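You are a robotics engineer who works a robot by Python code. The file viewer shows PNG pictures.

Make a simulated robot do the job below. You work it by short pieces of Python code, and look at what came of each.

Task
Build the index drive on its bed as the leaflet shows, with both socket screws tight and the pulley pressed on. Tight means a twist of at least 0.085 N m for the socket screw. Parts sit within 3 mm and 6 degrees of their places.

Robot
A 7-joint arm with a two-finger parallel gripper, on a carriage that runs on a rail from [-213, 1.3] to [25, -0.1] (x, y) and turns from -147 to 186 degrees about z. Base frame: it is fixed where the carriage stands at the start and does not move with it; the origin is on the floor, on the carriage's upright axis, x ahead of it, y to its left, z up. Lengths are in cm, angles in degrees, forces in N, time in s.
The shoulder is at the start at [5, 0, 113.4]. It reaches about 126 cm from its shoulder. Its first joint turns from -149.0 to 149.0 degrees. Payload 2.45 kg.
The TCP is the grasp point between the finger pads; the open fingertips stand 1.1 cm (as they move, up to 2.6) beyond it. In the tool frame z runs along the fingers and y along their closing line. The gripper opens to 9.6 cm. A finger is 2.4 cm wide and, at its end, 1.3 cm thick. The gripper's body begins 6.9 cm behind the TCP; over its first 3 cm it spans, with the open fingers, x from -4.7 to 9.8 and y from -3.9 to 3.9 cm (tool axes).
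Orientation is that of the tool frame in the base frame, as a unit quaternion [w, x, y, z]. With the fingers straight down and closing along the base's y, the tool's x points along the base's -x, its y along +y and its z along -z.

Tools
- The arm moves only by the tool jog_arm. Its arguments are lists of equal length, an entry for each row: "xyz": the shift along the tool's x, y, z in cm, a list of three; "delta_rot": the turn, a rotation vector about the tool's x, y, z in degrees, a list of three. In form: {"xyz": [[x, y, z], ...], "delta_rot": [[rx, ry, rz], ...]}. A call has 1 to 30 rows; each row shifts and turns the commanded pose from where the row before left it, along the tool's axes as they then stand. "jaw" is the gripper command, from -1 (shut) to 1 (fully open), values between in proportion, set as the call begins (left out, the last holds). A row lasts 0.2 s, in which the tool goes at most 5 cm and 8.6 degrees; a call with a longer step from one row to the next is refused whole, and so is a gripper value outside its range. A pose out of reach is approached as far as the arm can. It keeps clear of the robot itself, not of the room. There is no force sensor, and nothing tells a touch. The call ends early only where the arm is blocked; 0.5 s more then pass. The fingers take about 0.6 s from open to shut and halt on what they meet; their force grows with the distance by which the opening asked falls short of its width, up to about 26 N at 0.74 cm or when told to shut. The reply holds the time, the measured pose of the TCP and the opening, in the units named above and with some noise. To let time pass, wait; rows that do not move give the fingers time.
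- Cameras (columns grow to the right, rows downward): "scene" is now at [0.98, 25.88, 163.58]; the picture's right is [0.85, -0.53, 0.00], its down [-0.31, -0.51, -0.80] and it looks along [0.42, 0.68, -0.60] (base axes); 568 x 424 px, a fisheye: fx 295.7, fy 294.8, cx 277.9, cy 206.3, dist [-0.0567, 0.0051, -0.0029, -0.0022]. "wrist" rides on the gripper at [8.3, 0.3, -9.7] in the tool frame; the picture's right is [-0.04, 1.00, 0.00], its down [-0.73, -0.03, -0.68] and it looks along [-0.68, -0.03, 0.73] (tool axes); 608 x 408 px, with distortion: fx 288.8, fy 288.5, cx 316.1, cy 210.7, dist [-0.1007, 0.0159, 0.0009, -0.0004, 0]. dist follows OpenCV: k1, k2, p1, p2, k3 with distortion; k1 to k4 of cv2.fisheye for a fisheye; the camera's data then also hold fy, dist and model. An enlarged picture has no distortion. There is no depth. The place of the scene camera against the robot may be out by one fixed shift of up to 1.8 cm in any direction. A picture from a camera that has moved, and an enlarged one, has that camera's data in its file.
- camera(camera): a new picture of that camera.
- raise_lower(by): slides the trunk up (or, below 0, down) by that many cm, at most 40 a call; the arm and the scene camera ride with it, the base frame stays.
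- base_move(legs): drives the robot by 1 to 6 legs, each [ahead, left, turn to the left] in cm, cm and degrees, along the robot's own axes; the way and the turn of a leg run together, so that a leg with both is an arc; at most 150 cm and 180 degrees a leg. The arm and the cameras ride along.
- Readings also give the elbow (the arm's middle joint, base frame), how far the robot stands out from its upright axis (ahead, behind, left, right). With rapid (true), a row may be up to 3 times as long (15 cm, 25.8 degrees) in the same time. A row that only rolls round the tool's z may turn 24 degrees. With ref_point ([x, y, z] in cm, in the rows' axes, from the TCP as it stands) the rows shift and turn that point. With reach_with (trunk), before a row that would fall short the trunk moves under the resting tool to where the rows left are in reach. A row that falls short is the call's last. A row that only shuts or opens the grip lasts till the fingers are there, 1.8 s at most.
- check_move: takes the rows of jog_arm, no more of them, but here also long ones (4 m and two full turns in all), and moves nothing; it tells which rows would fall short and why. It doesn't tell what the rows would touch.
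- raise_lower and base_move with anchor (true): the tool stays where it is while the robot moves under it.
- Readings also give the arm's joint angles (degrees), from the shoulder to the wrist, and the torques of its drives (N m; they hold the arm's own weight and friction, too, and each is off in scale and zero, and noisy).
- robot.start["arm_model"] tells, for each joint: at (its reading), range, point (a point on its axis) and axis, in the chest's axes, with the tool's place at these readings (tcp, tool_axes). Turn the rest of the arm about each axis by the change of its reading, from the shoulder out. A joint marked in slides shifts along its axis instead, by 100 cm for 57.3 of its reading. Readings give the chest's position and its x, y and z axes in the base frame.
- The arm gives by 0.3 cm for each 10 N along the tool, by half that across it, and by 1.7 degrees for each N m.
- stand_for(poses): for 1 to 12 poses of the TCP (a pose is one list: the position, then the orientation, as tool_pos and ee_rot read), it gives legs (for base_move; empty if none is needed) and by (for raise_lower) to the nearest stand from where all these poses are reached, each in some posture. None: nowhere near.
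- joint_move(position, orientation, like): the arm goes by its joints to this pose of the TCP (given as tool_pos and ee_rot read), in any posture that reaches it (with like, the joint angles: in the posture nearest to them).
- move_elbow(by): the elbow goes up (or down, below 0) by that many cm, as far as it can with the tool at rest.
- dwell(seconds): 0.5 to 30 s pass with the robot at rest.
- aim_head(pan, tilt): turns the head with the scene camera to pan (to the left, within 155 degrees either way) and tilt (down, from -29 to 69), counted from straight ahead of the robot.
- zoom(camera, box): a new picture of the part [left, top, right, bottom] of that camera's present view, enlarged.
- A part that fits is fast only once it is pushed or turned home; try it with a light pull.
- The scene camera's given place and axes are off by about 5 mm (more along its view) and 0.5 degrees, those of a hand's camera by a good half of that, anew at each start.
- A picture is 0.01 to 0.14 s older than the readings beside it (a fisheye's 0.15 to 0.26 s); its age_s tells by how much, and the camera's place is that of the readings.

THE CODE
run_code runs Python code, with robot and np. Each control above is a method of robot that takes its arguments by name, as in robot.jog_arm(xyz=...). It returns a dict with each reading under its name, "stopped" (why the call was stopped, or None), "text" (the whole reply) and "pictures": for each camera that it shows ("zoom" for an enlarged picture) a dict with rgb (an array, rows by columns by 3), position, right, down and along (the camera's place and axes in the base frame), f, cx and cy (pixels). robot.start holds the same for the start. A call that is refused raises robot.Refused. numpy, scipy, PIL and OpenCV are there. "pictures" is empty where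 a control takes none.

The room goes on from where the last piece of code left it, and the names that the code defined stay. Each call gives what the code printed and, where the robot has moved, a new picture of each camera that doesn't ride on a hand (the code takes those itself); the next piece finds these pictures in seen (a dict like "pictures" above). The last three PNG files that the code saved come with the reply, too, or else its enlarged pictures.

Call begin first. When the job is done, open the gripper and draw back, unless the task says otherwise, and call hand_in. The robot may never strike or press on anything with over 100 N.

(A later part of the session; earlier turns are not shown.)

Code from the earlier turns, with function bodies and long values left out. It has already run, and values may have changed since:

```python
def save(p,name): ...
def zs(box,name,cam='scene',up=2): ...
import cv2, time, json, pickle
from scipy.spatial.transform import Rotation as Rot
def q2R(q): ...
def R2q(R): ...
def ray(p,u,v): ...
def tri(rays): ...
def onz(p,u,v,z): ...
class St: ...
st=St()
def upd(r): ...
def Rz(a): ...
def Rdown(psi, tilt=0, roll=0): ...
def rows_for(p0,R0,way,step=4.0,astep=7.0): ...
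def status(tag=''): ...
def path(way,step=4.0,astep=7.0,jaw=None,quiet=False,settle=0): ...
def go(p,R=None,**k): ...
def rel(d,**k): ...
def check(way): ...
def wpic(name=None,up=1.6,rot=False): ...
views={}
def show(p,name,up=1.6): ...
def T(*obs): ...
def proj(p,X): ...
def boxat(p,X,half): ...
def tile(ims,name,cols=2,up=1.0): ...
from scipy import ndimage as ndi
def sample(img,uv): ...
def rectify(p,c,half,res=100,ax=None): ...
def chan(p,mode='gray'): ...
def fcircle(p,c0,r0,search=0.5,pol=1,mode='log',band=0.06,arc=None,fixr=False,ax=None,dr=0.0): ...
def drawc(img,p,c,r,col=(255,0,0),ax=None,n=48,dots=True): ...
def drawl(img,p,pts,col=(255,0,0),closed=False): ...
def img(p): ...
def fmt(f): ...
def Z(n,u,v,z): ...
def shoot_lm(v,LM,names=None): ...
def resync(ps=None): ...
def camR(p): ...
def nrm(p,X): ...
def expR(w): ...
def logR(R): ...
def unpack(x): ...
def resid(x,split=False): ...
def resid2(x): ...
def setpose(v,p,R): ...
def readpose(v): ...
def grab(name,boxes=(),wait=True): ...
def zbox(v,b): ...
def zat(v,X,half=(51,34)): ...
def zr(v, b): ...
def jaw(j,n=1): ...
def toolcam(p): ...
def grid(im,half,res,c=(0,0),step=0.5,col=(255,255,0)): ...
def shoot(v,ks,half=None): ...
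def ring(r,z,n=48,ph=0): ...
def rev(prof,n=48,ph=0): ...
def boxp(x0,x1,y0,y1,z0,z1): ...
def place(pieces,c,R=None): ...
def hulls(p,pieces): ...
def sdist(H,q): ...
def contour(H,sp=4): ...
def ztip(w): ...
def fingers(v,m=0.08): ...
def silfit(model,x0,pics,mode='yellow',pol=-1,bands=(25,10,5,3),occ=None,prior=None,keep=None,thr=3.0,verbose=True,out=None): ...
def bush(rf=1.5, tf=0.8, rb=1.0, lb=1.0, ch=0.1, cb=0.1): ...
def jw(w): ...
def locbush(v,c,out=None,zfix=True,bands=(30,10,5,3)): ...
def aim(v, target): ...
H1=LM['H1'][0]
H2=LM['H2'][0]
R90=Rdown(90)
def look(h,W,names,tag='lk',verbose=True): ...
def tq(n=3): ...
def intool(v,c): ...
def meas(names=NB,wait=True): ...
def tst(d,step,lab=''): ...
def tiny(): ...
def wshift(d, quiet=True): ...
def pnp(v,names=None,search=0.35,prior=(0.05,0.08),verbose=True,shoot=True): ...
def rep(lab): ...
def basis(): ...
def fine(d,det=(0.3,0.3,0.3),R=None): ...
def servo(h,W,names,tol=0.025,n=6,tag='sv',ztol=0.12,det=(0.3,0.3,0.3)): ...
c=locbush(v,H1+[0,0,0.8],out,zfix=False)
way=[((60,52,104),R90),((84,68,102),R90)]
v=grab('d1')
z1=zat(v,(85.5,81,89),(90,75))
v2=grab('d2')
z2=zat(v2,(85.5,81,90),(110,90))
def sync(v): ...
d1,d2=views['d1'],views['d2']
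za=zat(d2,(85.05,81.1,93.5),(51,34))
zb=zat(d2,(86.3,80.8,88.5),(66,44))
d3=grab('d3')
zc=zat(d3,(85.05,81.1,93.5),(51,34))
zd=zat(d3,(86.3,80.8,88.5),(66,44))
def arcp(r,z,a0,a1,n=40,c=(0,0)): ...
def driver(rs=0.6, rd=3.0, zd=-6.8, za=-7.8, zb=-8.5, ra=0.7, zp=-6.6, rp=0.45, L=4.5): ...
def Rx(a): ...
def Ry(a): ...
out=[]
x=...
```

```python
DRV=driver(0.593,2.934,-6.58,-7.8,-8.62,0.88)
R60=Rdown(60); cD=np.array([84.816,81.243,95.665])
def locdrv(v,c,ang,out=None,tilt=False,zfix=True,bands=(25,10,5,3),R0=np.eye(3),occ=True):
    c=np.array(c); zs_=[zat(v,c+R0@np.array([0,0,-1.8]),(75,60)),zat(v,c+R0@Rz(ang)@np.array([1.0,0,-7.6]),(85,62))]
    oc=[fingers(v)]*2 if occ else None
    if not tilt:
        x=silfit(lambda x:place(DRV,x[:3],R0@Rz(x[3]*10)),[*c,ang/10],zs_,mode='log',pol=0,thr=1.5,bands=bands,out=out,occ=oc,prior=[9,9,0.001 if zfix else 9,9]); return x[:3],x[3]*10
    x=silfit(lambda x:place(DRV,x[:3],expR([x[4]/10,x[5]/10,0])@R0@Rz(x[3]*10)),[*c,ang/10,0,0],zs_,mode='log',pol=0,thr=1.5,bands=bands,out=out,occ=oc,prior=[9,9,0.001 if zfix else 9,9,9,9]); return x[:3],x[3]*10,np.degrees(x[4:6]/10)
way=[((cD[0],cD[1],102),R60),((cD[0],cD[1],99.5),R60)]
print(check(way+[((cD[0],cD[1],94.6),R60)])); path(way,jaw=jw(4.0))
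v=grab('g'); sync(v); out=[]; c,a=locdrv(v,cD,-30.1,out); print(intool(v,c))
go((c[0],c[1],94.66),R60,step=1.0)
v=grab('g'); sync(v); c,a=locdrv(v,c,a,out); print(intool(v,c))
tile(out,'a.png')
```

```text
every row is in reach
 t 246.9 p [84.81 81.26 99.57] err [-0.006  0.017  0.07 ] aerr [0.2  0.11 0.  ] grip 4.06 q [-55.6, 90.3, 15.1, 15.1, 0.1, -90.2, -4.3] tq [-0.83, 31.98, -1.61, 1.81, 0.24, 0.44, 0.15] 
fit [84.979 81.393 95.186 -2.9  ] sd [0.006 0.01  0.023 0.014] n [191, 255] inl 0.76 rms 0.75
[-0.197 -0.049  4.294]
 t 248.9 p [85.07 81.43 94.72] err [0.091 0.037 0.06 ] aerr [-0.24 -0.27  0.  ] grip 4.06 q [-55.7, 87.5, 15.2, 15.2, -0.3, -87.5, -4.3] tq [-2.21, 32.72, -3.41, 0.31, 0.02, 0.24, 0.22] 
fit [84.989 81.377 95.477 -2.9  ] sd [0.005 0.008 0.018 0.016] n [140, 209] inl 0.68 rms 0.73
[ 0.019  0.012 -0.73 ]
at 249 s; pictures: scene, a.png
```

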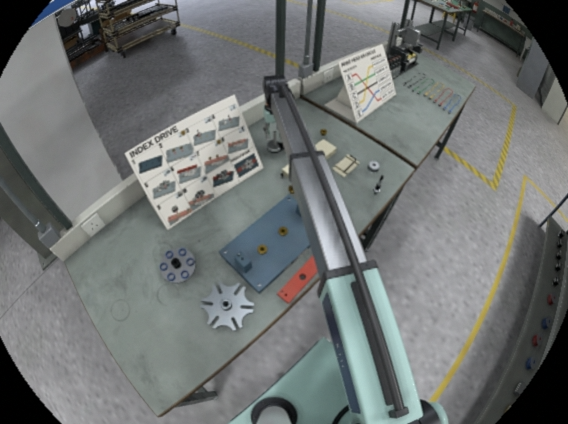

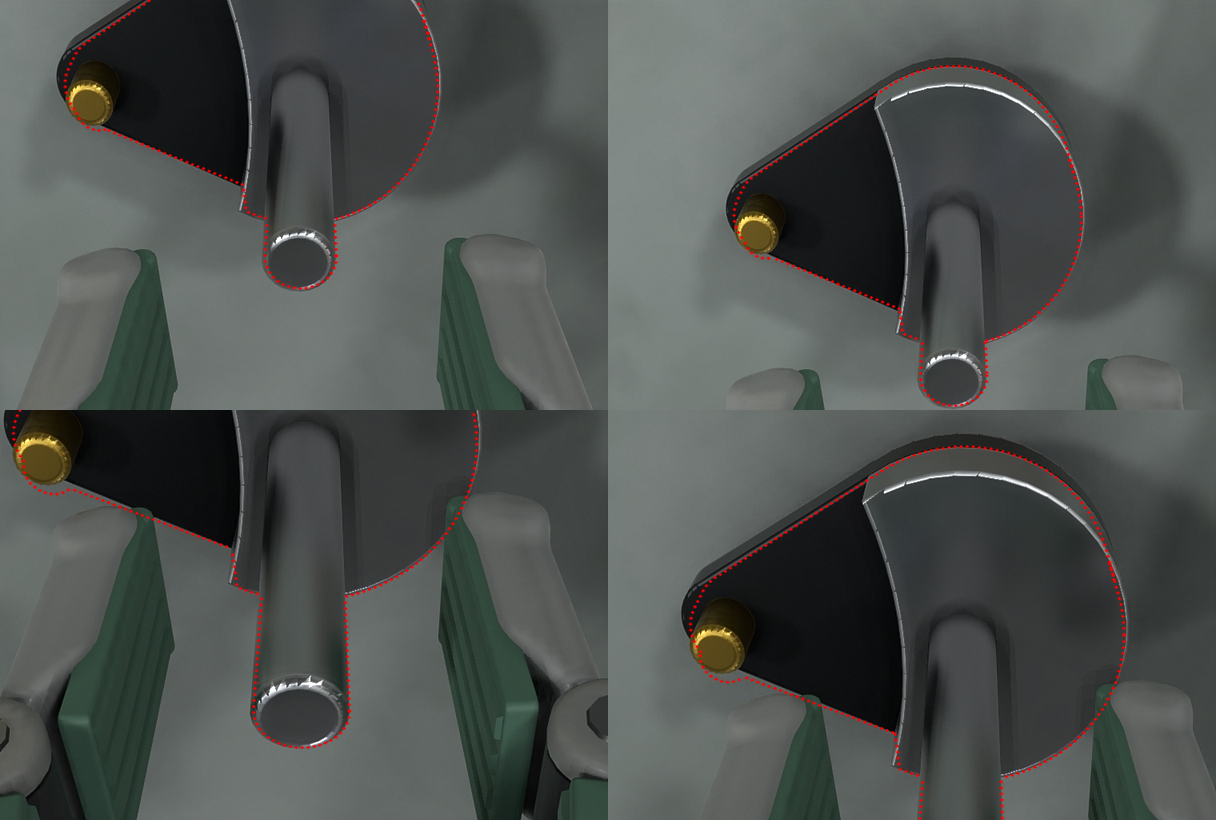

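```python
from scipy.spatial import ConvexHull
def C_(r,z,c=(0,0),a0=0,a1=360): return ('c',r,z,c,a0,a1)
def L_(P,Q): return ('l',np.array(P,float),np.array(Q,float))
def S_(r,z0,z1,c=(0,0)): return ('s',r,z0,z1,c)
def poly_(Ps,closed=True): return [L_(Ps[i],Ps[(i+1)%len(Ps)]) for i in range(len(Ps)-(0 if closed else 1))]
def elpts(els,cam,ns=None,sp=0.08):
    P=[];Tn=[];nn=[];ids=[]
    for i,e in enumerate(els):
        if e[0]=='c':
            _,r,z,c,a0,a1=e; n=ns[i] if ns else int(np.clip(r*np.radians(a1-a0)/sp,10,120)); t=np.radians(a0+(np.arange(n)+.5)/n*(a1-a0))
            p=np.stack([c[0]+r*np.cos(t),c[1]+r*np.sin(t),np.full(n,z)],1); tn=np.stack([-np.sin(t),np.cos(t),0*t],1)
        elif e[0]=='l':
            l=np.linalg.norm(e[2]-e[1]); n=ns[i] if ns else int(np.clip(l/sp,3,80)); s=(np.arange(n)+1)/(n+1)
            p=e[1]+s[:,None]*(e[2]-e[1]); tn=np.tile((e[2]-e[1])/l,(n,1))
        else:
            _,r,z0,z1,c=e; n=ns[i] if ns else int(np.clip(abs(z1-z0)/sp,3,60)); s=z0+(np.arange(n)+1)/(n+1)*(z1-z0)
            d=cam[:2]-np.array(c); a=np.arctan2(d[1],d[0]); b=np.arccos(min(r/np.linalg.norm(d),1))
            p=np.vstack([np.stack([np.full(n,c[0]+r*np.cos(a+g*b)),np.full(n,c[1]+r*np.sin(a+g*b)),s],1) for g in(-1,1)]); tn=np.tile([0,0,1.],(2*n,1))
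        P.append(p);Tn.append(tn);nn.append(n);ids.append(np.full(len(p),i))
    return np.vstack(P),np.vstack(Tn),nn,np.concatenate(ids)
def hidden(X,cam,pieces,eps=0.012):
    hid=np.zeros(len(X),bool); D=cam-X
    for Pc in pieces:
        eq=ConvexHull(Pc).equations; a=X@eq[:,:3].T+eq[:,3]+eps; b=D@eq[:,:3].T
        with np.errstate(divide='ignore',invalid='ignore'): t=-a/b
        lo=np.where(b<0,t,-np.inf).max(1); hi=np.where(b>0,t,np.inf).min(1)
        hid|=(np.maximum(lo,0)<np.minimum(hi,1))
    return hid
def wirefit(model,x0,sig,pics,occ=None,out=None,coarse=True,B=30,verbose=True,mode='log',sp=0.08,rounds=3,thr=1.2,nsamp=6000,vis=None):
    """model(x)->(elements,pieces,c,R[,voids]); sig: prior sd per parameter (0: fixed)"""
    x0=np.array(x0,float); x=x0.copy(); sig=np.array(sig,float); fr=np.where(sig>0)[0]; rng=np.random.default_rng(0)
    G=[]
    for p in pics:
        a=np.log(np.asarray(p['rgb']).astype(np.float32)+10)*50; G.append(cv2.GaussianBlur(a,(0,0),0.9))
    def pts(x,p,ns=None):
        m=model(x); els,pcs,c,R=m[:4]; cam=R.T@(p['position']-c); P,Tn,nn,ids=elpts(els,cam,ns,sp); return P@R.T+c,Tn@R.T,nn,ids,m
    for rd in range(rounds):
        Js=[];Gs=[];info=[]; b=B if (rd==0 and coarse) else 6
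        t=np.arange(-b,b+.01,0.5)
        for i,(p,g) in enumerate(zip(pics,G)):
            X,Tn,nn,ids,m=pts(x,p); uv=proj(p,X); d=proj(p,X+1e-3*Tn)-uv; d/=np.linalg.norm(d,axis=1)[:,None]+1e-12; N=np.stack([d[:,1],-d[:,0]],1)
            k=(uv[:,0]>3)&(uv[:,1]>3)&(uv[:,0]<g.shape[1]-4)&(uv[:,1]<g.shape[0]-4)&((X-p['position'])@p['along']>1)
            k&=~hidden(X,p['position'],place(m[1],m[2],m[3]))
            if len(m)>4: k&=m[4]((X-m[2])@m[3],m[3].T@(p['position']-m[2]),ids)
            if occ is not None and occ[i]: k&=~hidden(X,p['position'],occ[i],0)
            if vis is not None: k&=vis(X,p)
            J=[]
            for j in fr:
                h=1e-2*sig[j]; y=x.copy(); y[j]+=h; J.append(((proj(p,pts(y,p,nn)[0])-uv)*N).sum(1)/h)
            J=np.stack(J,1)[k]; uv=uv[k];N=N[k]; info.append((uv,N,ids[k]))
            if len(uv)==0: continue
            Q=uv[:,None]+t[None,:,None]*N[:,None]; dd=np.nan_to_num(sample(g,Q+0.8*N[:,None])-sample(g,Q-0.8*N[:,None])); Gs.append(np.sqrt((dd**2).mean(2))); Js.append(J)
        J=np.vstack(Js); Gp=np.vstack(Gs); n=len(J); ar=np.arange(n); sg=sig[fr]; mu=(x0-x)[fr]
        d=np.zeros(len(fr))
        if rd==0 and coarse:
            Ph=Gp/(Gp+4); cov=np.diag(sg**2); cen=mu.copy()
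            for s_ in (5,3,2,1):
                Ps=ndi.gaussian_filter1d(Ph,2*s_,axis=1); Ps=Ps-np.median(Ps,1,keepdims=True)
                S=np.vstack([cen,rng.multivariate_normal(cen,cov,nsamp)]); ix=np.round((S@J.T+b)*2).astype(int); okk=(ix>=0)&(ix<len(t))
                sc=(Ps[ar[None],np.clip(ix,0,len(t)-1)]*okk).mean(1)-0.002*(((S-mu)/sg)**2).sum(1)
                o=np.argsort(-sc); cen=S[o[0]]; el=S[o[:max(30,nsamp//60)]]; cov=np.atleast_2d(np.cov(el.T))*1.5+np.diag((0.01*sg)**2)
            d=cen
        pk=(Gp>=np.roll(Gp,1,1))&(Gp>np.roll(Gp,-1,1))&(Gp>thr); pk[:,[0,-1]]=False
        den=np.roll(Gp,1,1)-2*Gp+np.roll(Gp,-1,1); tt=t[None]+0.25*np.clip((np.roll(Gp,1,1)-np.roll(Gp,-1,1))/np.where(np.abs(den)>1e-6,den,-1),-2,2)
        for it,w0 in enumerate([3,2,1.5,1.2,1,1]):
            cur=J@d; cost=np.where(pk,np.abs(tt-cur[:,None])-0.8*np.log(Gp+1e-3).clip(0,3),1e9); j=cost.argmin(1); tm=tt[ar,j]; r=tm-cur
            w=(cost[ar,j]<1e8)/(1+(r/w0)**2)**2/1.5**2
            A=J.T@(J*w[:,None])+np.diag(1/sg**2); d=np.linalg.solve(A,J.T@(w*tm)+mu/sg**2)
        x[fr]+=d; r=tm-J@d; inl=(np.abs(r)<1.5)&(cost[ar,j]<1e8)
    sd=np.zeros(len(x)); sd[fr]=np.sqrt(np.diag(np.linalg.inv(A)))
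    if verbose: print('wire',np.round(x,3),'sd',np.round(sd,3),'n',n,'inl %.2f rms %.2f'%(inl.mean(),np.sqrt(np.mean(r[inl]**2))))
    if out is not None:
        o=0
        for p,(uv,N,ids) in zip(pics,info):
            im=img(p); dl=(J@d)[o:o+len(uv)]
            for q,okk in zip(uv+dl[:,None]*N,inl[o:o+len(uv)]): cv2.circle(im,(int(q[0]*16),int(q[1]*16)),13,(0,255,0) if okk else (255,0,0),-1,cv2.LINE_AA,4)
            o+=len(uv); out.append(im)
    st.wf=dict(inl=inl.mean(),sd=sd)
    return x
def pose6(x,R0=np.eye(3)): return np.array(x[:3]),expR(np.radians([x[4],x[5],0]))@R0@Rz(x[3])
def drvw(rs=0.6,rd=2.934,zd=-6.6,za=-7.8,zb=-8.6,ra=0.9,zp=-6.6,rp=0.45,L=4.5):
    els=[C_(rs-0.1,0),C_(rs,-0.1),S_(rs,-0.1,zd),C_(rd,zd,a0=64,a1=296),C_(rd,za,a0=64,a1=296),C_(rd,zb,a0=64,a1=296),C_(rp-0.08,zp,(L,0)),C_(rp,zp-0.08,(L,0)),S_(rp,zp,za,(L,0))]
    b=np.arccos((rd-ra)/L); bd=np.degrees(b)
    for z_ in (za,zb):
        els.append(C_(ra,z_,(L,0),-bd,bd))
        for g in (-1,1): els.append(L_((rd*np.cos(b),g*rd*np.sin(b),z_),(L+ra*np.cos(b),g*ra*np.sin(b),z_)))
    return els,driver(rs,rd,zd,za,zb,ra,zp,rp,L)
out=[]; zz=v['z'][-2:]
x=wirefit(lambda x:(*drvw(*x[6:]),*pose6(x)),[*cD,-30,0,0,0.6,2.934,-6.6,-7.8,-8.6,0.9,-6.6,0.45,4.5],[.03,.03,.03,.5,0,0,.01,.02,.05,.05,.05,.02,.05,.02,.02],[za,zb,zc,zd],out=out,sp=0.12)
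xD=x
x=wirefit(lambda x:(*drvw(*xD[6:]),*pose6(x)),[*cD,-30,0,0],[.15,.15,.05,1,0,0],zz,occ=[fingers(v)]*2,out=out,sp=0.1); print(intool(v,x[:3]))
tile([out[1],out[3],out[4],out[5]],'a.png')
```

```text
wire [ 84.817  81.245  95.676 -30.272   0.      0.      0.595   2.987  -6.616  -7.82   -8.542   0.909  -6.631   0.496   4.498] sd [0.002 0.002 0.006 0.072 0.    0.    0.001 0.002 0.007 0.008 0.01  0.005 0.01  0.003 0.005] n 1492 inl 0.93 rms 0.55
wire [ 84.876  81.161  95.735 -30.346   0.      0.   ] sd [0.002 0.003 0.007 0.054 0.    0.   ] n 810 inl 0.94 rms 0.54
[ 0.263  0.    -0.987]
at 249 s; pictures: a.png
```

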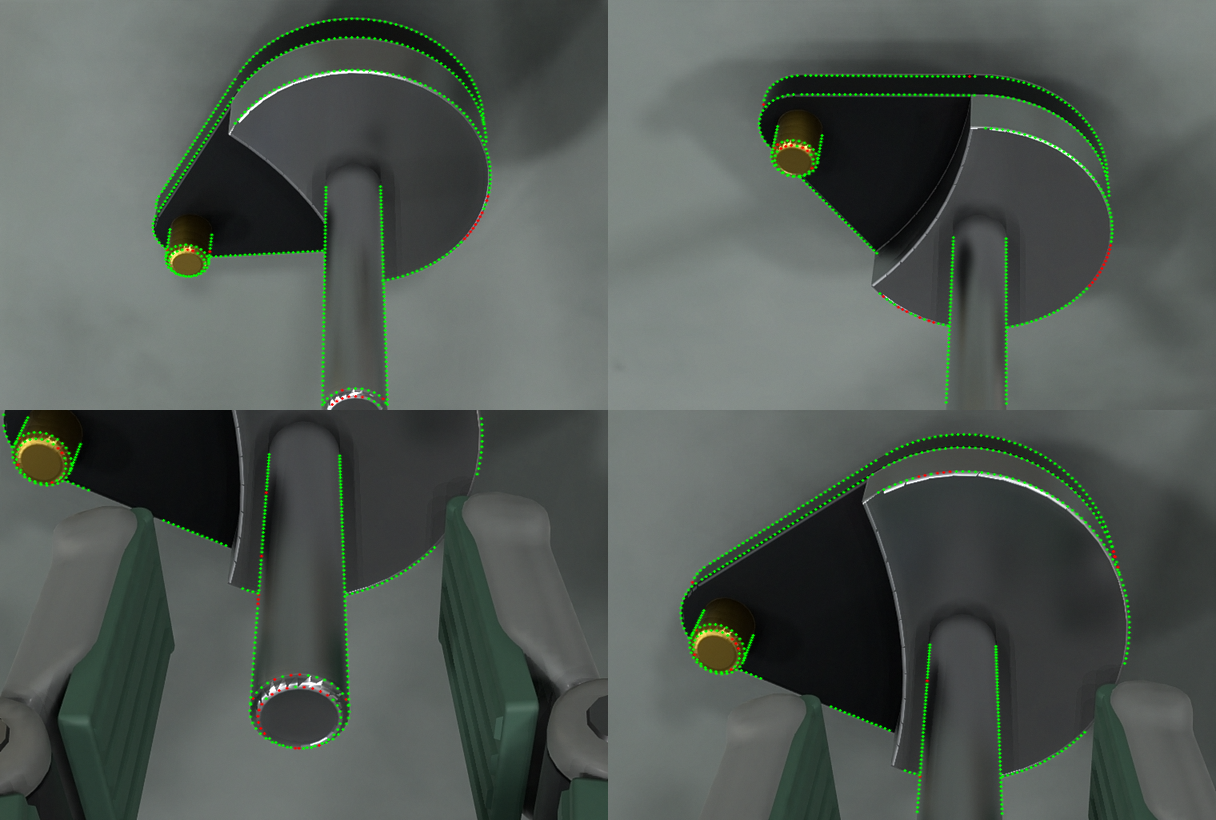

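```python
DP=[0.596,2.99,-6.61,-7.81,-8.56,0.905,-6.62,0.497,4.5]
def locdrv(v,c,R0,sig,out=None,B=30):
    c=np.array(c); zs_=[zat(v,c+R0@np.array([0,0,-1.8]),(75,60)),zat(v,c+R0@np.array([1.0,0,-7.6]),(88,64))]
    x=wirefit(lambda x:(*drvw(*DP),*pose6(x,R0)),[*c,0,0,0],sig,zs_,occ=[fingers(v)]*2,out=out,sp=0.1,B=B)
    c,R=pose6(x,R0); print('  in tool',intool(v,c),'axis',v['tR'].T@R[:,2]); return c,R
go((x[0],x[1],st.cp[2]),R60,step=0.15)
v=grab('g'); sync(v); out=[]; c,R=locdrv(v,x[:3],Rz(x[3]),[.1,.1,.06,.5,0,0],out)
if abs(intool(v,c)[1])<0.1:
    print(jaw(jw(1.8)),jaw(-1))
    v=grab('g'); out=[]; c,R=locdrv(v,c,R,[.1,.1,.03,1,.5,.5],out); h=intool(v,c); Rh=v['tR'].T@R
    rel((0,0,1.5),step=0.5); rel((0,0,4),step=1.5)
    v=grab('g'); c,R=locdrv(v,v['tp']+v['tR']@h,v['tR']@Rh,[.1,.1,.05,1,1,1],out); hD=intool(v,c); RhD=v['tR'].T@R
tile(out,'a.png')
```

```text
t 250.1 p [84.91 81.2  94.73] err [ 0.034  0.039 -0.018] aerr [0.1  0.06 0.16] grip 4.06 q [-55.5, 87.5, 15.1, 15.1, 0.1, -87.4, -4.5] tq [-1.62, 32.42, -3.87, -0.68, 0.1, 0.27, 0.15] 
wire [84.857 81.262 95.642  0.052  0.     0.   ] sd [0.002 0.003 0.007 0.062 0.    0.   ] n 770 inl 0.96 rms 0.53
  in tool [-0.065  0.042 -0.973] axis [-0.002  0.002 -1.   ]
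1.84 1.2
wire [84.886 81.267 95.63   0.071 -0.062  0.006] sd [0.006 0.009 0.009 0.063 0.062 0.046] n 584 inl 0.97 rms 0.54
  in tool [-0.076  0.023 -0.949] axis [-0.003  0.004 -1.   ]
 t 253.7 p [85.04 81.21 96.26] err [0.18  0.023 0.091] aerr [-0.04 -0.01  0.01] grip 1.2 q [-55.5, 88.4, 15.1, 15.1, 0.2, -88.3, -4.5] tq [-1.17, 37.33, -2.34, 1.05, 0.07, 0.12, 0.28] 
 t 254.8 p [ 84.9   81.26 100.13] err [ 0.04   0.073 -0.039] aerr [-0.04 -0.01  0.01] grip 1.2 q [-55.5, 90.7, 15.1, 15.1, 0.2, -90.6, -4.5] tq [-0.94, 37.47, -1.27, 1.96, 0.08, 0.13, 0.25] 
wire [ 84.958  81.326 101.095   0.002   0.009   0.03 ] sd [0.006 0.009 0.01  0.064 0.065 0.043] n 584 inl 0.96 rms 0.57
  in tool [-0.071  0.022 -0.96 ] axis [-0.003  0.003 -1.   ]
at 255 s; pictures: scene, a.png
```

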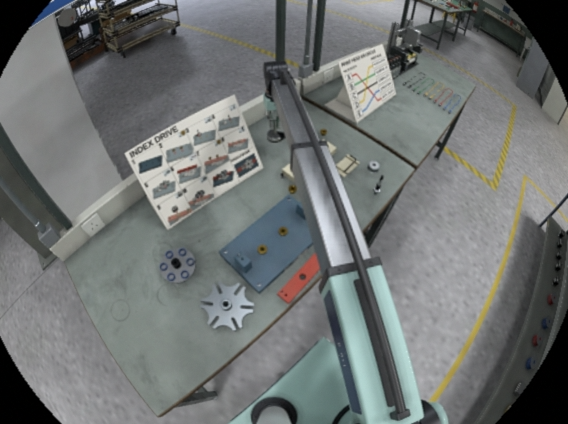

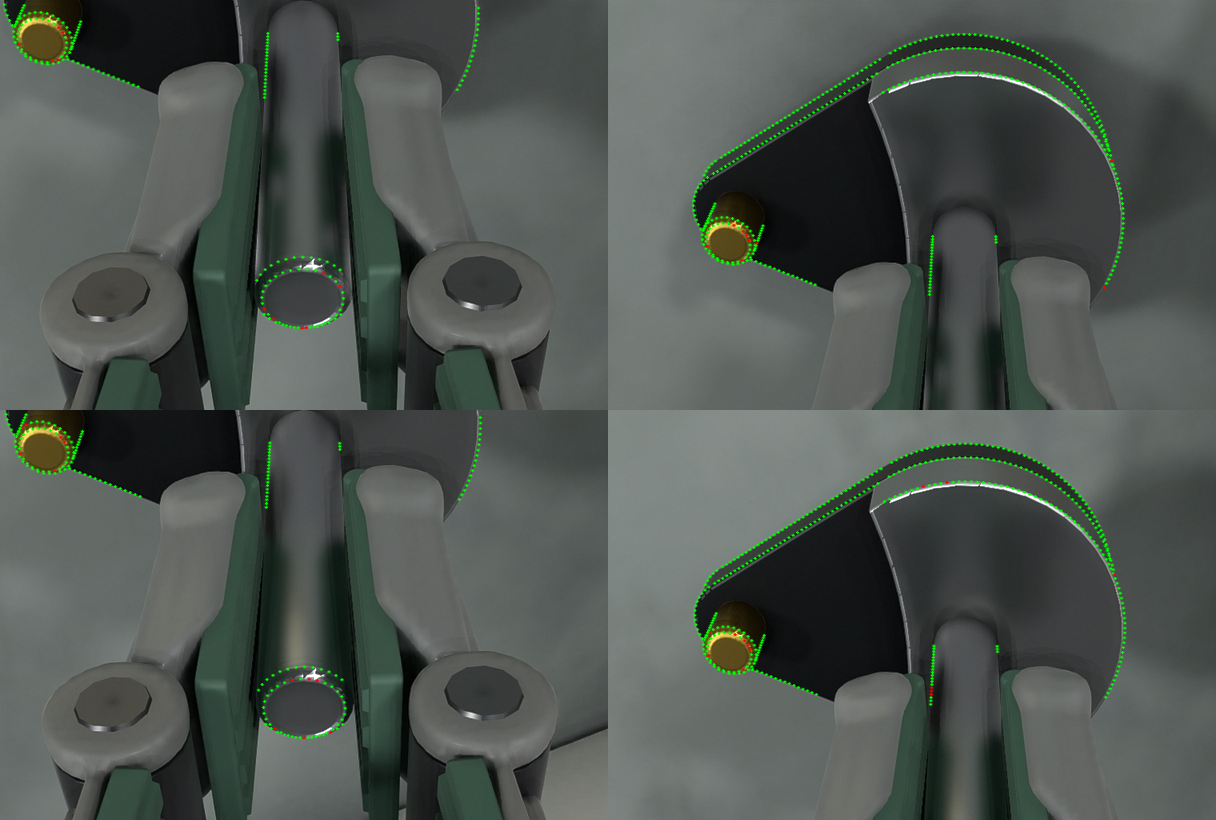

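```python
YAW=-0.305
Rw=Rz(180+YAW)@RhD.T
BH1=np.array([H1[0]+0.022,H1[1]-0.02,H1[2]+0.8]); BH2=np.array([H2[0]+0.013,H2[1]+0.015,H2[2]+0.8])
sync(v)
way=[((st.cp[0],st.cp[1],105),None),((70,62,105),Rdown(10)),((BH1[0],BH1[1],105),Rw)]
print(check(way)); path(way,step=2.5,astep=6)
v=grab('g'); pnp(v,['T1','T2','B1','B2','G1','G2']); sync(v); out=[]
c,R=locdrv(v,v['tp']+v['tR']@hD,v['tR']@RhD,[.1,.1,.03,1,1,1],out); hD=intool(v,c); RhD=v['tR'].T@R
Rw=Rz(180+YAW)@RhD.T; hS=hD+RhD@np.array([0,0,-10.6])
go(BH1+[0,0,1.0]-Rw@hS,Rw,step=1.5)
v=grab('g'); pnp(v,['T1','T2','B1','B2','G1','G2']); sync(v)
tile([v['full'],out[1]],'a.png')
```

```text
every row is in reach
 t 261.5 p [ 50.61  52.73 105.08] err [-0.198  0.093  0.08 ] aerr [ 0.02  0.03 -0.07] grip 1.2 q [-68.0, 96.1, 3.3, 3.3, -0.3, -96.2, 158.1] tq [-1.62, 21.63, 3.74, 5.94, 0.12, 0.13, 0.16] 
pnp g ['T1', 'T2', 'B1', 'B2', 'G2'] vs read [-0.016 -0.026  0.063] [-0.01  0.01  0.01] vs cmd [-0.225  0.036  0.117] [ 0.   -0.01 -0.05] sd [0.019 0.013 0.013] maxres 0.4
wire [ 50.604  52.581 106.055   0.084   0.157   0.06 ] sd [0.005 0.01  0.01  0.068 0.063 0.041] n 584 inl 0.92 rms 0.62
  in tool [-0.095  0.024 -0.937] axis [-0.006  0.004 -1.   ]
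 t 263.6 p [50.86 52.94 98.93] err [0.072 0.213 0.014] aerr [0.18 0.09 0.02] grip 1.2 q [-67.8, 89.9, 3.2, 3.2, -0.2, -90.0, 157.9] tq [-0.63, 20.49, -1.78, 1.59, 0.13, 0.39, 0.26] 
pnp g ['T1', 'B1', 'B2', 'G2'] vs read [ 0.017 -0.11   0.016] [ 0.02 -0.01  0.02] vs cmd [ 0.029 -0.01  -0.043] [0.16 0.05 0.07] sd [0.018 0.011 0.017] maxres 0.5
at 264 s; pictures: scene, a.png
```

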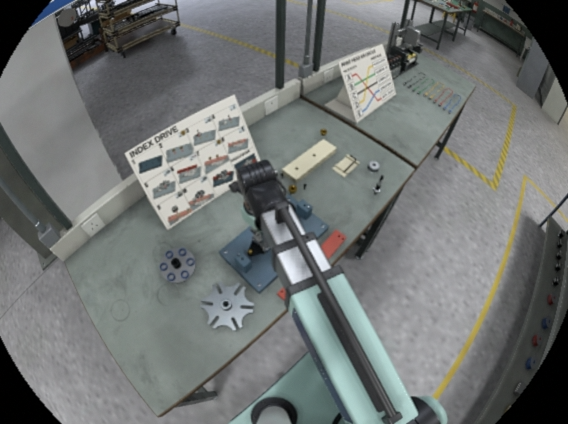

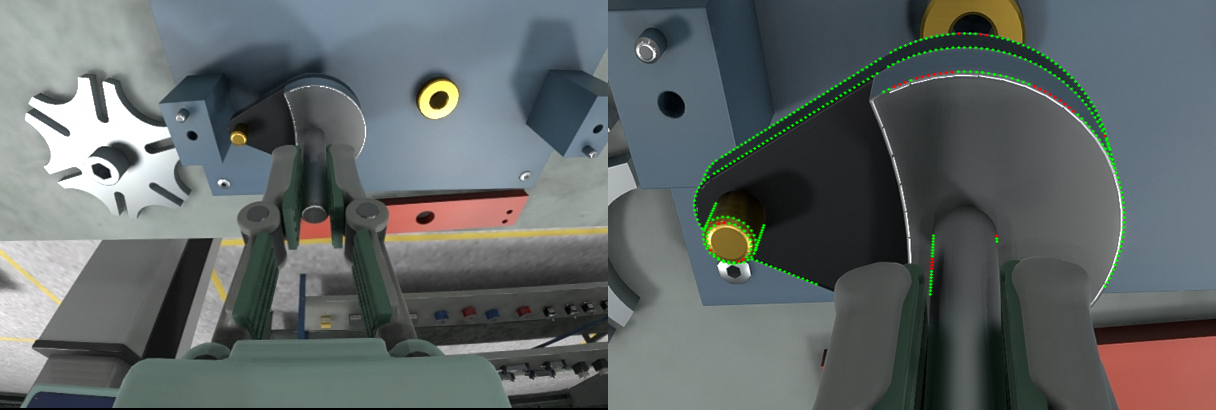

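```python
NB=['T1','T2','B1','B2','G2']
rel((0,0,-0.55),step=0.3,quiet=True)
v,e=servo(hS,BH1+[0,0,0.4],NB,tol=0.03)
t0_=tq(); print(t0_)
if np.linalg.norm(e[:2])<0.05:
    rel((0,0,-0.9),step=0.15,quiet=True); print(tq()); v,e=look(hS,BH1-[0,0,2.04],NB)
    if abs(v['tp'][2]-v['cp'][2])<0.15:
        rel((0,0,e[2]+0.2),step=0.2,quiet=True); print(tq()); v,e=look(hS,BH1-[0,0,2.04],NB)
        rel((0,0,-0.4),step=0.1,quiet=True); print(tq()); v,e=look(hS,BH1-[0,0,2.04],NB)
out=[]; c,R=locdrv(v,v['tp']+v['tR']@hD,v['tR']@RhD,[.1,.1,.05,1,1,1],out); print(c-BH1,R[:,2])
tile([v['full'],out[1]],'a.png')
```

```text
servo err [-0.035 -0.043 -0.028] ang [ 0.02 -0.03  0.  ] ['T1', 'B1', 'B2', 'G2']
 servo err [-0.043  0.042 -0.003] ang [ 0.01  0.02 -0.02] ['T1', 'B1', 'B2', 'G2']
 servo err [ 0.02  -0.053 -0.016] ang [ 0.02 -0.   -0.01] ['T1', 'B1', 'B2', 'G2']
 servo err [ 0.044  0.02  -0.004] ang [ 0.01 -0.01 -0.  ] ['T1', 'B1', 'B2', 'G2']
 servo err [ 0.01  -0.053  0.009] ang [-0.01 -0.03  0.02] ['T1', 'B1', 'B2', 'G2']
 servo err [0.058 0.067 0.049] ang [ 0.01 -0.04  0.01] ['T1', 'B1', 'B2', 'G2']
 servo err [-0.054 -0.047 -0.035] ang [ 0.03  0.03 -0.04] ['T1', 'B1', 'B2', 'G2']
[-1.42  21.737 -2.38   1.363  0.023  0.233  0.207]
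wire [50.875 52.642 99.274  0.197  0.138 -0.035] sd [0.005 0.01  0.009 0.072 0.062 0.041] n 586 inl 0.90 rms 0.63
  in tool [-0.104  0.022 -0.922] axis [-0.008  0.004 -1.   ]
[ 0.067  0.005 11.02 ] [ 0.001 -0.006  1.   ]
at 281 s; pictures: scene, a.png
```

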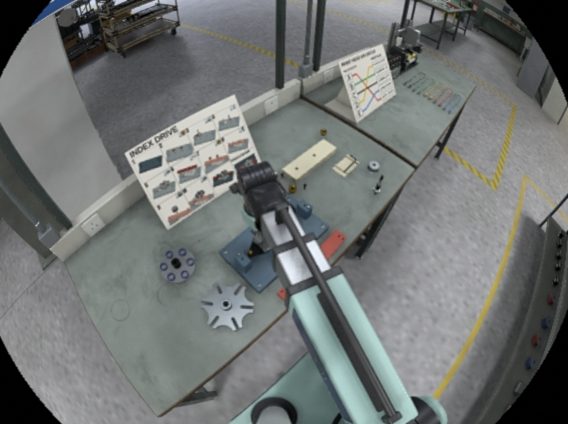

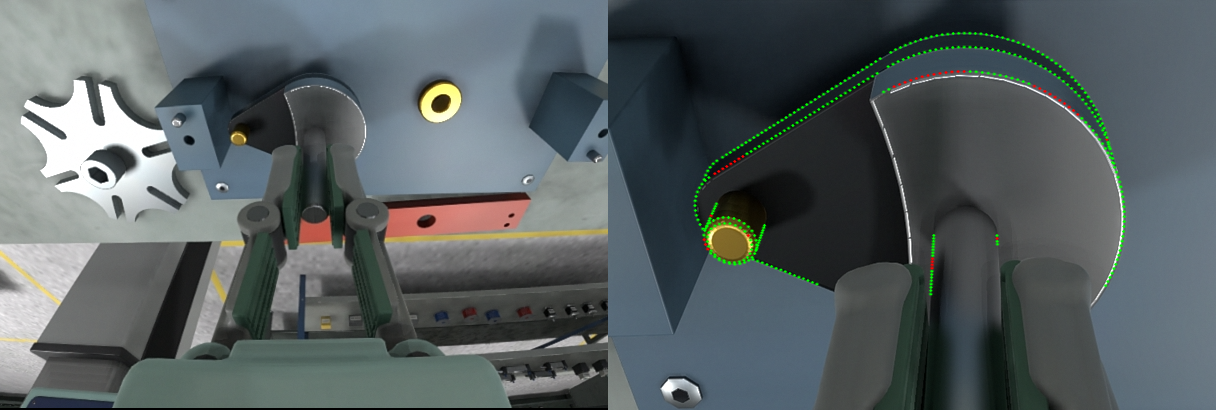

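```python
def servo(h,W,names,tol=0.035,n=6,tag='sv',ztol=0.12,det=(0.3,0.3,0.3),getpose=None):
    for i in range(n+1):
        v=grab(tag); ob=pnp(v,names,verbose=False)
        e=np.array(W)-(v['tp']+v['tR']@np.array(h))
        print(' servo err',e,'ang',np.degrees(logR(v['tR']@st.cR.T)).round(2),list(ob))
        st.cp=v['tp'].copy()
        if i==n or (np.linalg.norm(e[:2])<tol*(1+0.08*i) and abs(e[2])<ztol): break
        d=np.sign(e)*np.maximum(np.abs(e)*0.55,np.abs(e)-0.035)
        fine(d,det)
    return v,e
hD=intool(v,c); RhD=v['tR'].T@R; hS=hD+RhD@np.array([0,0,-10.6])
v,e=servo(hS,BH1+[0,0,0.4],NB)
t0_=tq(); print(t0_)
if np.linalg.norm(e[:2])<0.06:
    rel((0,0,-0.9),step=0.15,quiet=True); print(tq()); v,e=look(hS,BH1-[0,0,2.04],NB)
    if abs(v['tp'][2]-v['cp'][2])<0.15:
        rel((0,0,e[2]+0.2),step=0.2,quiet=True); print(tq()); v,e=look(hS,BH1-[0,0,2.04],NB)
        rel((0,0,-0.4),step=0.1,quiet=True); print(tq()); v,e=look(hS,BH1-[0,0,2.04],NB)
out=[]; c,R=locdrv(v,v['tp']+v['tR']@hD,v['tR']@RhD,[.1,.1,.05,1,1,1],out); print(c-BH1,R[:,2])
tile([v['full'],out[1]],'a.png')
```

```text
servo err [-0.057 -0.06  -0.023] ang [ 0.04  0.03 -0.03] ['T1', 'B1', 'B2', 'G2']
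 servo err [-0.048 -0.022 -0.107] ang [ 0.02 -0.   -0.01] ['T1', 'B1', 'B2', 'G2']
 servo err [0.06  0.035 0.037] ang [ 0.    0.   -0.01] ['T1', 'B1', 'B2', 'G2']
 servo err [ 0.042 -0.039  0.013] ang [ 0.02  0.02 -0.02] ['T1', 'B1', 'B2', 'G2']
 servo err [-0.002 -0.029  0.016] ang [ 0.01  0.02 -0.01] ['T1', 'B1', 'B2', 'G2']
[-1.607 21.433 -2.133  0.963  0.08   0.197  0.203]
[-1.243 21.807 -2.743  0.23   0.013  0.253  0.16 ]
 target - part [ 0.019 -0.028 -1.524] actual-cmd [-0.02   0.003  0.   ] [-0.01  0.03 -0.02] tq [-1.29, 21.96, -3.12, 0.77, 0.03, 0.25, 0.15] grip 1.2
[-1.23  21.44  -3.893 -0.63   0.1    0.2    0.157]
 target - part [ 0.001  0.023 -0.192] actual-cmd [-0.014 -0.048 -0.008] [-0.02 -0.05  0.04] tq [-1.37, 21.6, -4.28, -0.69, -0.01, 0.33, 0.19] grip 1.2
[-1.033 19.347 -4.147  0.017  0.107  0.237  0.167]
 target - part [ 0.013  0.03  -0.02 ] actual-cmd [-0.008 -0.055  0.221] [-0.01  0.06 -0.01] tq [-1.21, 18.54, -4.5, 0.25, 0.23, 0.12, 0.2] grip 1.2
wire [50.807 52.545 96.829 -0.04   0.119 -0.054] sd [0.005 0.01  0.01  0.067 0.064 0.041] n 586 inl 0.93 rms 0.62
  in tool [-0.113  0.021 -0.918] axis [-0.01   0.003 -1.   ]
[-0.001 -0.092  8.576] [ 0.    -0.007  1.   ]
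at 303 s; pictures: scene, a.png
```

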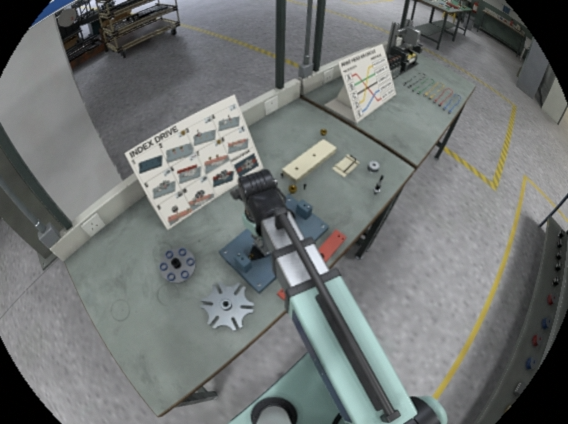

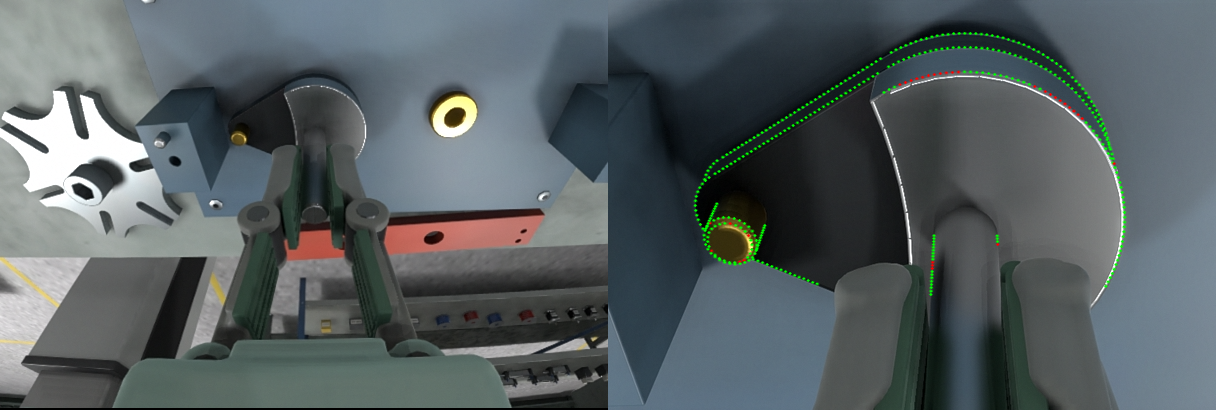

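```python
rel((0,0,0.12),quiet=True); jaw(jw(3.5)); rel((0,0,3),step=1,quiet=True); rel((0,0,3),quiet=True)
v=grab('chk'); pnp(v,NB); sync(v); out=[]; c,R=locdrv(v,BH1+[0,0,8.58],Rz(180+YAW),[.1,.1,.05,1,1,1],out); print(c-BH1,R[:,2])
way=[((50.8,52.6,104),None),((38,55,104),Rdown(-135)),((34,54,100),Rdown(-135))]
print(check(way))
path(way,jaw=1)
w1=grab('w1'); sync(w1)
print(Z('s1',825,160,87.5))
tile([out[1],w1['full']],'a.png')
```

```text
pnp chk ['T1', 'T2', 'B1', 'B2'] vs read [ 0.032  0.017 -0.035] [-0.01 -0.03 -0.  ] vs cmd [-0.005 -0.057 -0.078] [-0.03  0.06 -0.01] sd [0.017 0.011 0.012] maxres 0.4
wire [50.827 52.576 96.856 -0.037  0.156  0.162] sd [0.003 0.007 0.011 0.067 0.046 0.031] n 1070 inl 0.92 rms 0.56
  in tool [-0.059  0.023  4.877] axis [-0.007  0.005 -1.   ]
[ 0.019 -0.062  8.603] [ 0.003 -0.003  1.   ]
would fall short: row 2, 3, 4 (row 2: joint 7 at its end (1 is at the shoulder); short by 3.2 cm and 12.0 degrees; another posture of the arm reaches the last pose; with reach_with the robot looks for a place from which the rows are in reach)
 t 307.5 p [ 47.54  53.19 104.15] err [13.54 -0.81  4.15] aerr [-0.21 -0.09 33.88] grip 9.55 q [-71.0, 95.1, 3.1, 3.1, -0.2, -95.2, 172.2] tq [-0.57, 18.58, 1.91, 3.74, 0.12, 0.32, 0.14] 
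[30.938 47.551 87.5  ]
at 308 s; pictures: scene, a.png
```

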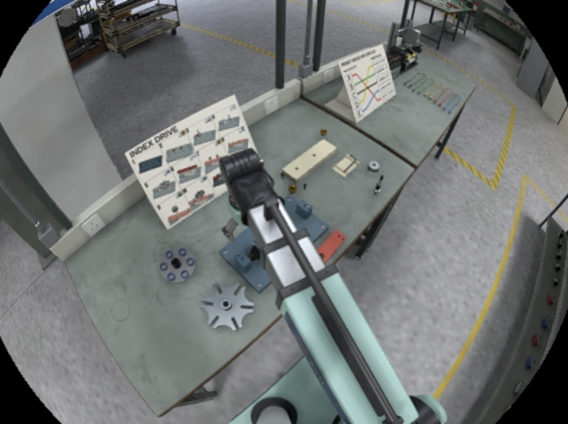

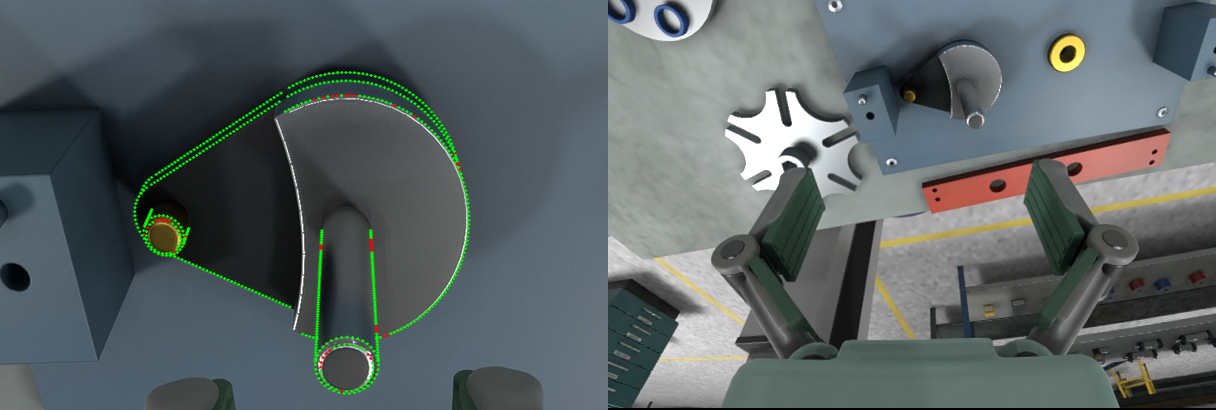

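```python
_path=path
def path(way,chk=True,**k):
    big=max(np.linalg.norm(np.array(p)-st.cp) for p,_ in way)>2 or any(R is not None and np.linalg.norm(logR(R@st.cR.T))>0.05 for _,R in way)
    if chk and big:
        c=check(way)
        if 'every row' not in c: raise RuntimeError(c)
    r=_path(way,**k)
    if np.linalg.norm(st.p-st.cp)>1.0 or np.linalg.norm(logR(st.R@st.cR.T))>0.04:
        status('SHORT'); print(r['text']); resync(); raise RuntimeError('short')
    return r
path([((44,52,104),Rdown(0)),((34,50,102),R90),((31,50,97),R90)])
w1=grab('w1'); sync(w1); zw1=zat(w1,(30.9,47.6,86.5),(150,100)); zw1b=zat(w1,(30.9,47.6,88),(51,34))
go((34,52,98),Rdown(200)) if False else path([((35,50,98),Rdown(170))])
w2=grab('w2'); sync(w2); zw2=zat(w2,(30.9,47.6,86.5),(130,87)); zw2b=zat(w2,(30.9,47.6,88),(51,34))
tile([zw1,zw1b,zw2,zw2b],'a.png'); tile([w1['full'],w2['full']],'b.png')
```

```text
t 314.6 p [31.   50.21 97.12] err [0.   0.21 0.12] aerr [-0.08 -0.08 -0.49] grip 9.55 q [-87.8, 87.8, 1.3, 1.3, 0.0, -87.9, -1.6] tq [-1.62, 16.14, -3.62, 0.01, 0.16, 0.27, 0.22] 
 t 318.0 p [35.19 49.97 98.07] err [ 0.19 -0.03  0.07] aerr [-0.22  0.13  0.24] grip 9.55 q [-83.2, 88.9, 1.3, 1.3, 0.1, -89.1, -87.0] tq [-0.52, 16.35, -3.4, 0.85, 0.2, 0.05, 0.21]
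at 318 s; pictures: scene, a.png, b.png
```

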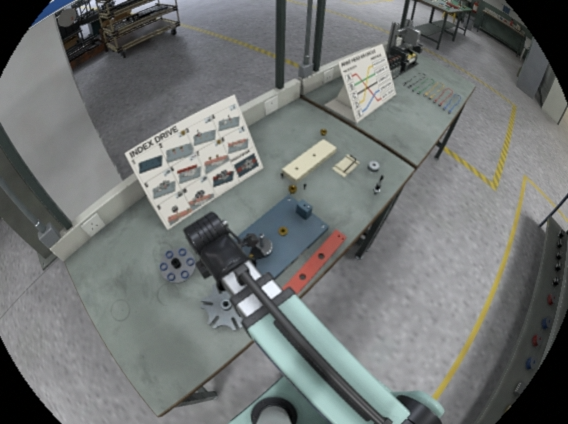

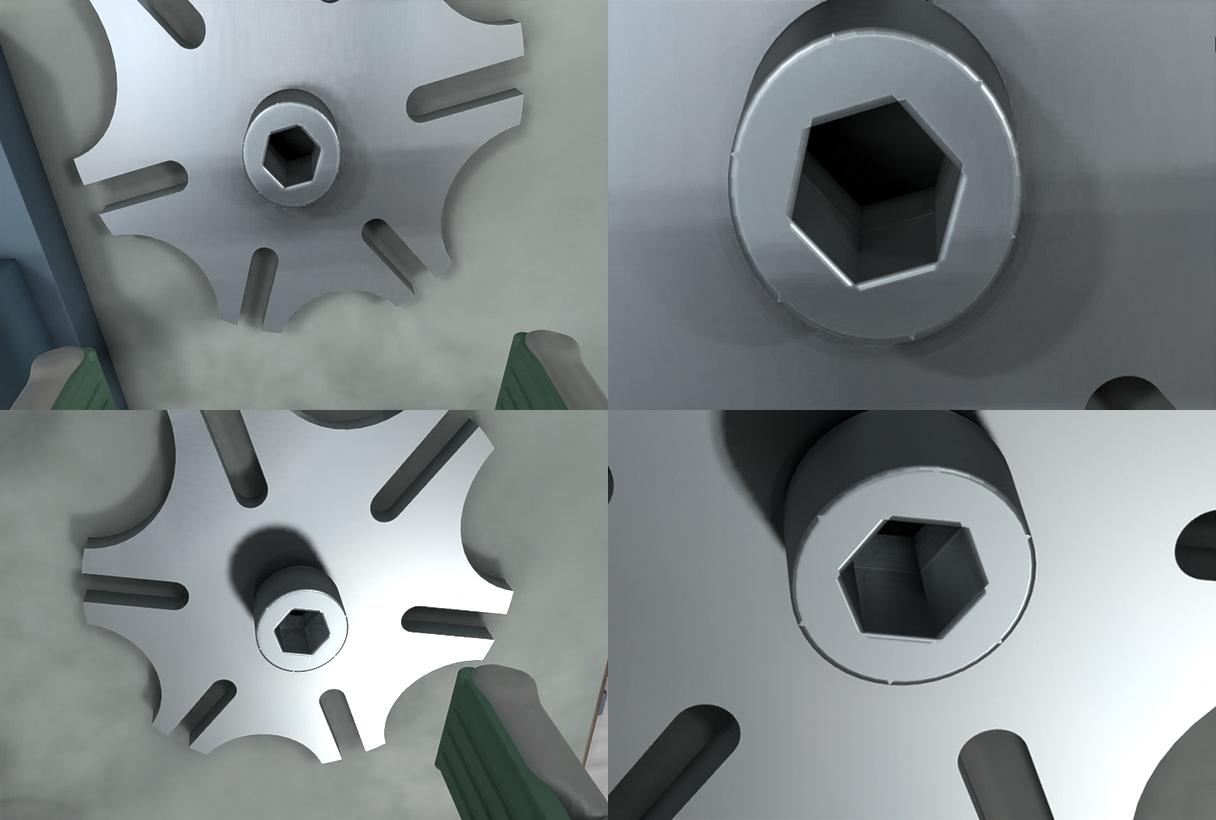

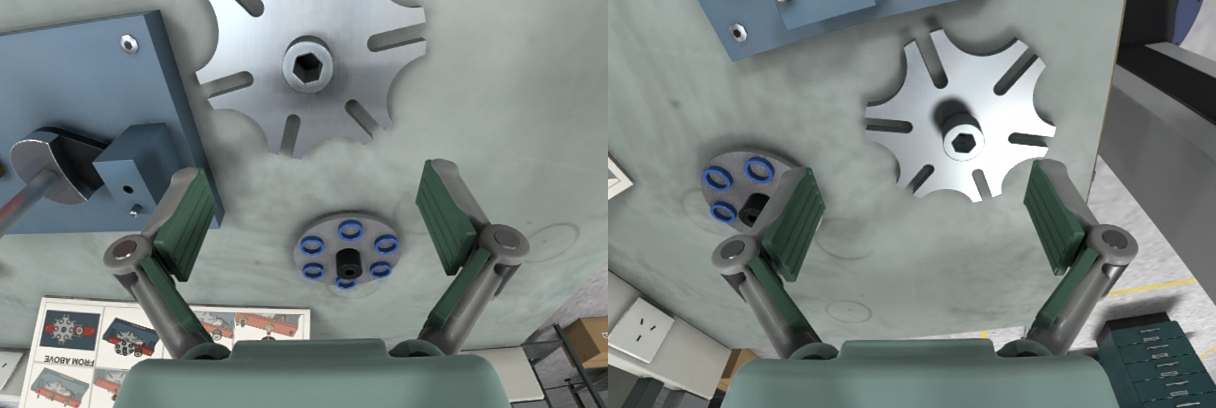

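```python
def hexpts(af,z,ph=0): return ring(af/np.sqrt(3),z,6,ph)
def rot2(P,a): return np.array(P,float)@Rz(a).T
def wheelw(rh=1.6,zp=-2.0,th=0.8,af=1.64,sw=0.53,ri=4.4,rc=3.05,ro=7.8,dc=9.0):  # origin: top of the hub; slots and hex corners at 0,60..
    els=[C_(rh,-0.03),S_(rh,0,zp)]+poly_(hexpts(af,0))
    for k in range(6):
        a=60*k; cs=rot2([ri,0,0],a)[:2]; cc=rot2([dc,0,0],a+30)[:2]
        els.append(C_(sw,zp,cs,a+90,a+270)); els.append(C_(rc,zp,cc,a+210-55,a+210+55))
        for g in(-1,1):
            els.append(L_(rot2([ri,g*sw,zp],a),rot2([ro-0.1,g*sw,zp],a)))
        els.append(C_(ro,zp,(0,0),a+4.5,a+9.5)); els.append(C_(ro,zp,(0,0),a-9.5,a-4.5))
    return els,[rev([(rh,0),(rh,zp)])]
X,e=tri([ray(zw1b,876-608,193),ray(zw2b,913-608,579-410)]); print(X,e)
Y,e=tri([ray(zw1,407,106),ray(zw2,333,690-410)]); print(Y,e)
r1=rectify(zw1,(X[0],X[1],Y[2]),8.5,40); r2=rectify(zw1b,X,2,170)
tile([grid(r1,8.5,40,(0,0),1),grid(r2,2,170,(0,0),0.5)],'a.png')
way=[((33,55,100),Rdown(110)),((28.5,66,97),R90)]; path(way)
dl1=grab('dl1'); sync(dl1); zl1=zat(dl1,(28,68.5,87),(110,80))
path([((33,66,97),Rdown(160))]); dl2=grab('dl2'); sync(dl2); zl2=zat(dl2,(28,68.5,87),(110,80))
tile([zl1,zl2],'b.png',up=1.2)
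```

```text
[31.299 47.471 87.728] [0.01860859605950457, 0.01860859605950111]
[27.435 46.516 86.126] [0.05062306609769893, 0.05062306609769532]
 t 321.5 p [28.54 66.24 97.17] err [0.04 0.24 0.17] aerr [0.24 0.08 0.  ] grip 9.55 q [-90.5, 88.3, 5.8, 5.8, 0.0, -88.2, 0.6] tq [-1.27, 21.05, -3.06, 0.68, 0.14, 0.26, 0.37] 
 t 324.6 p [33.   65.76 97.11] err [ 0.   -0.24  0.11] aerr [-0.36 -0.05  0.08] grip 9.55 q [-86.7, 88.3, 5.8, 5.8, 0.0, -88.5, -73.3] tq [-0.74, 21.56, -2.49, 0.6, -0.09, 0.33, 0.2]
at 325 s; pictures: scene, a.png, b.png
```

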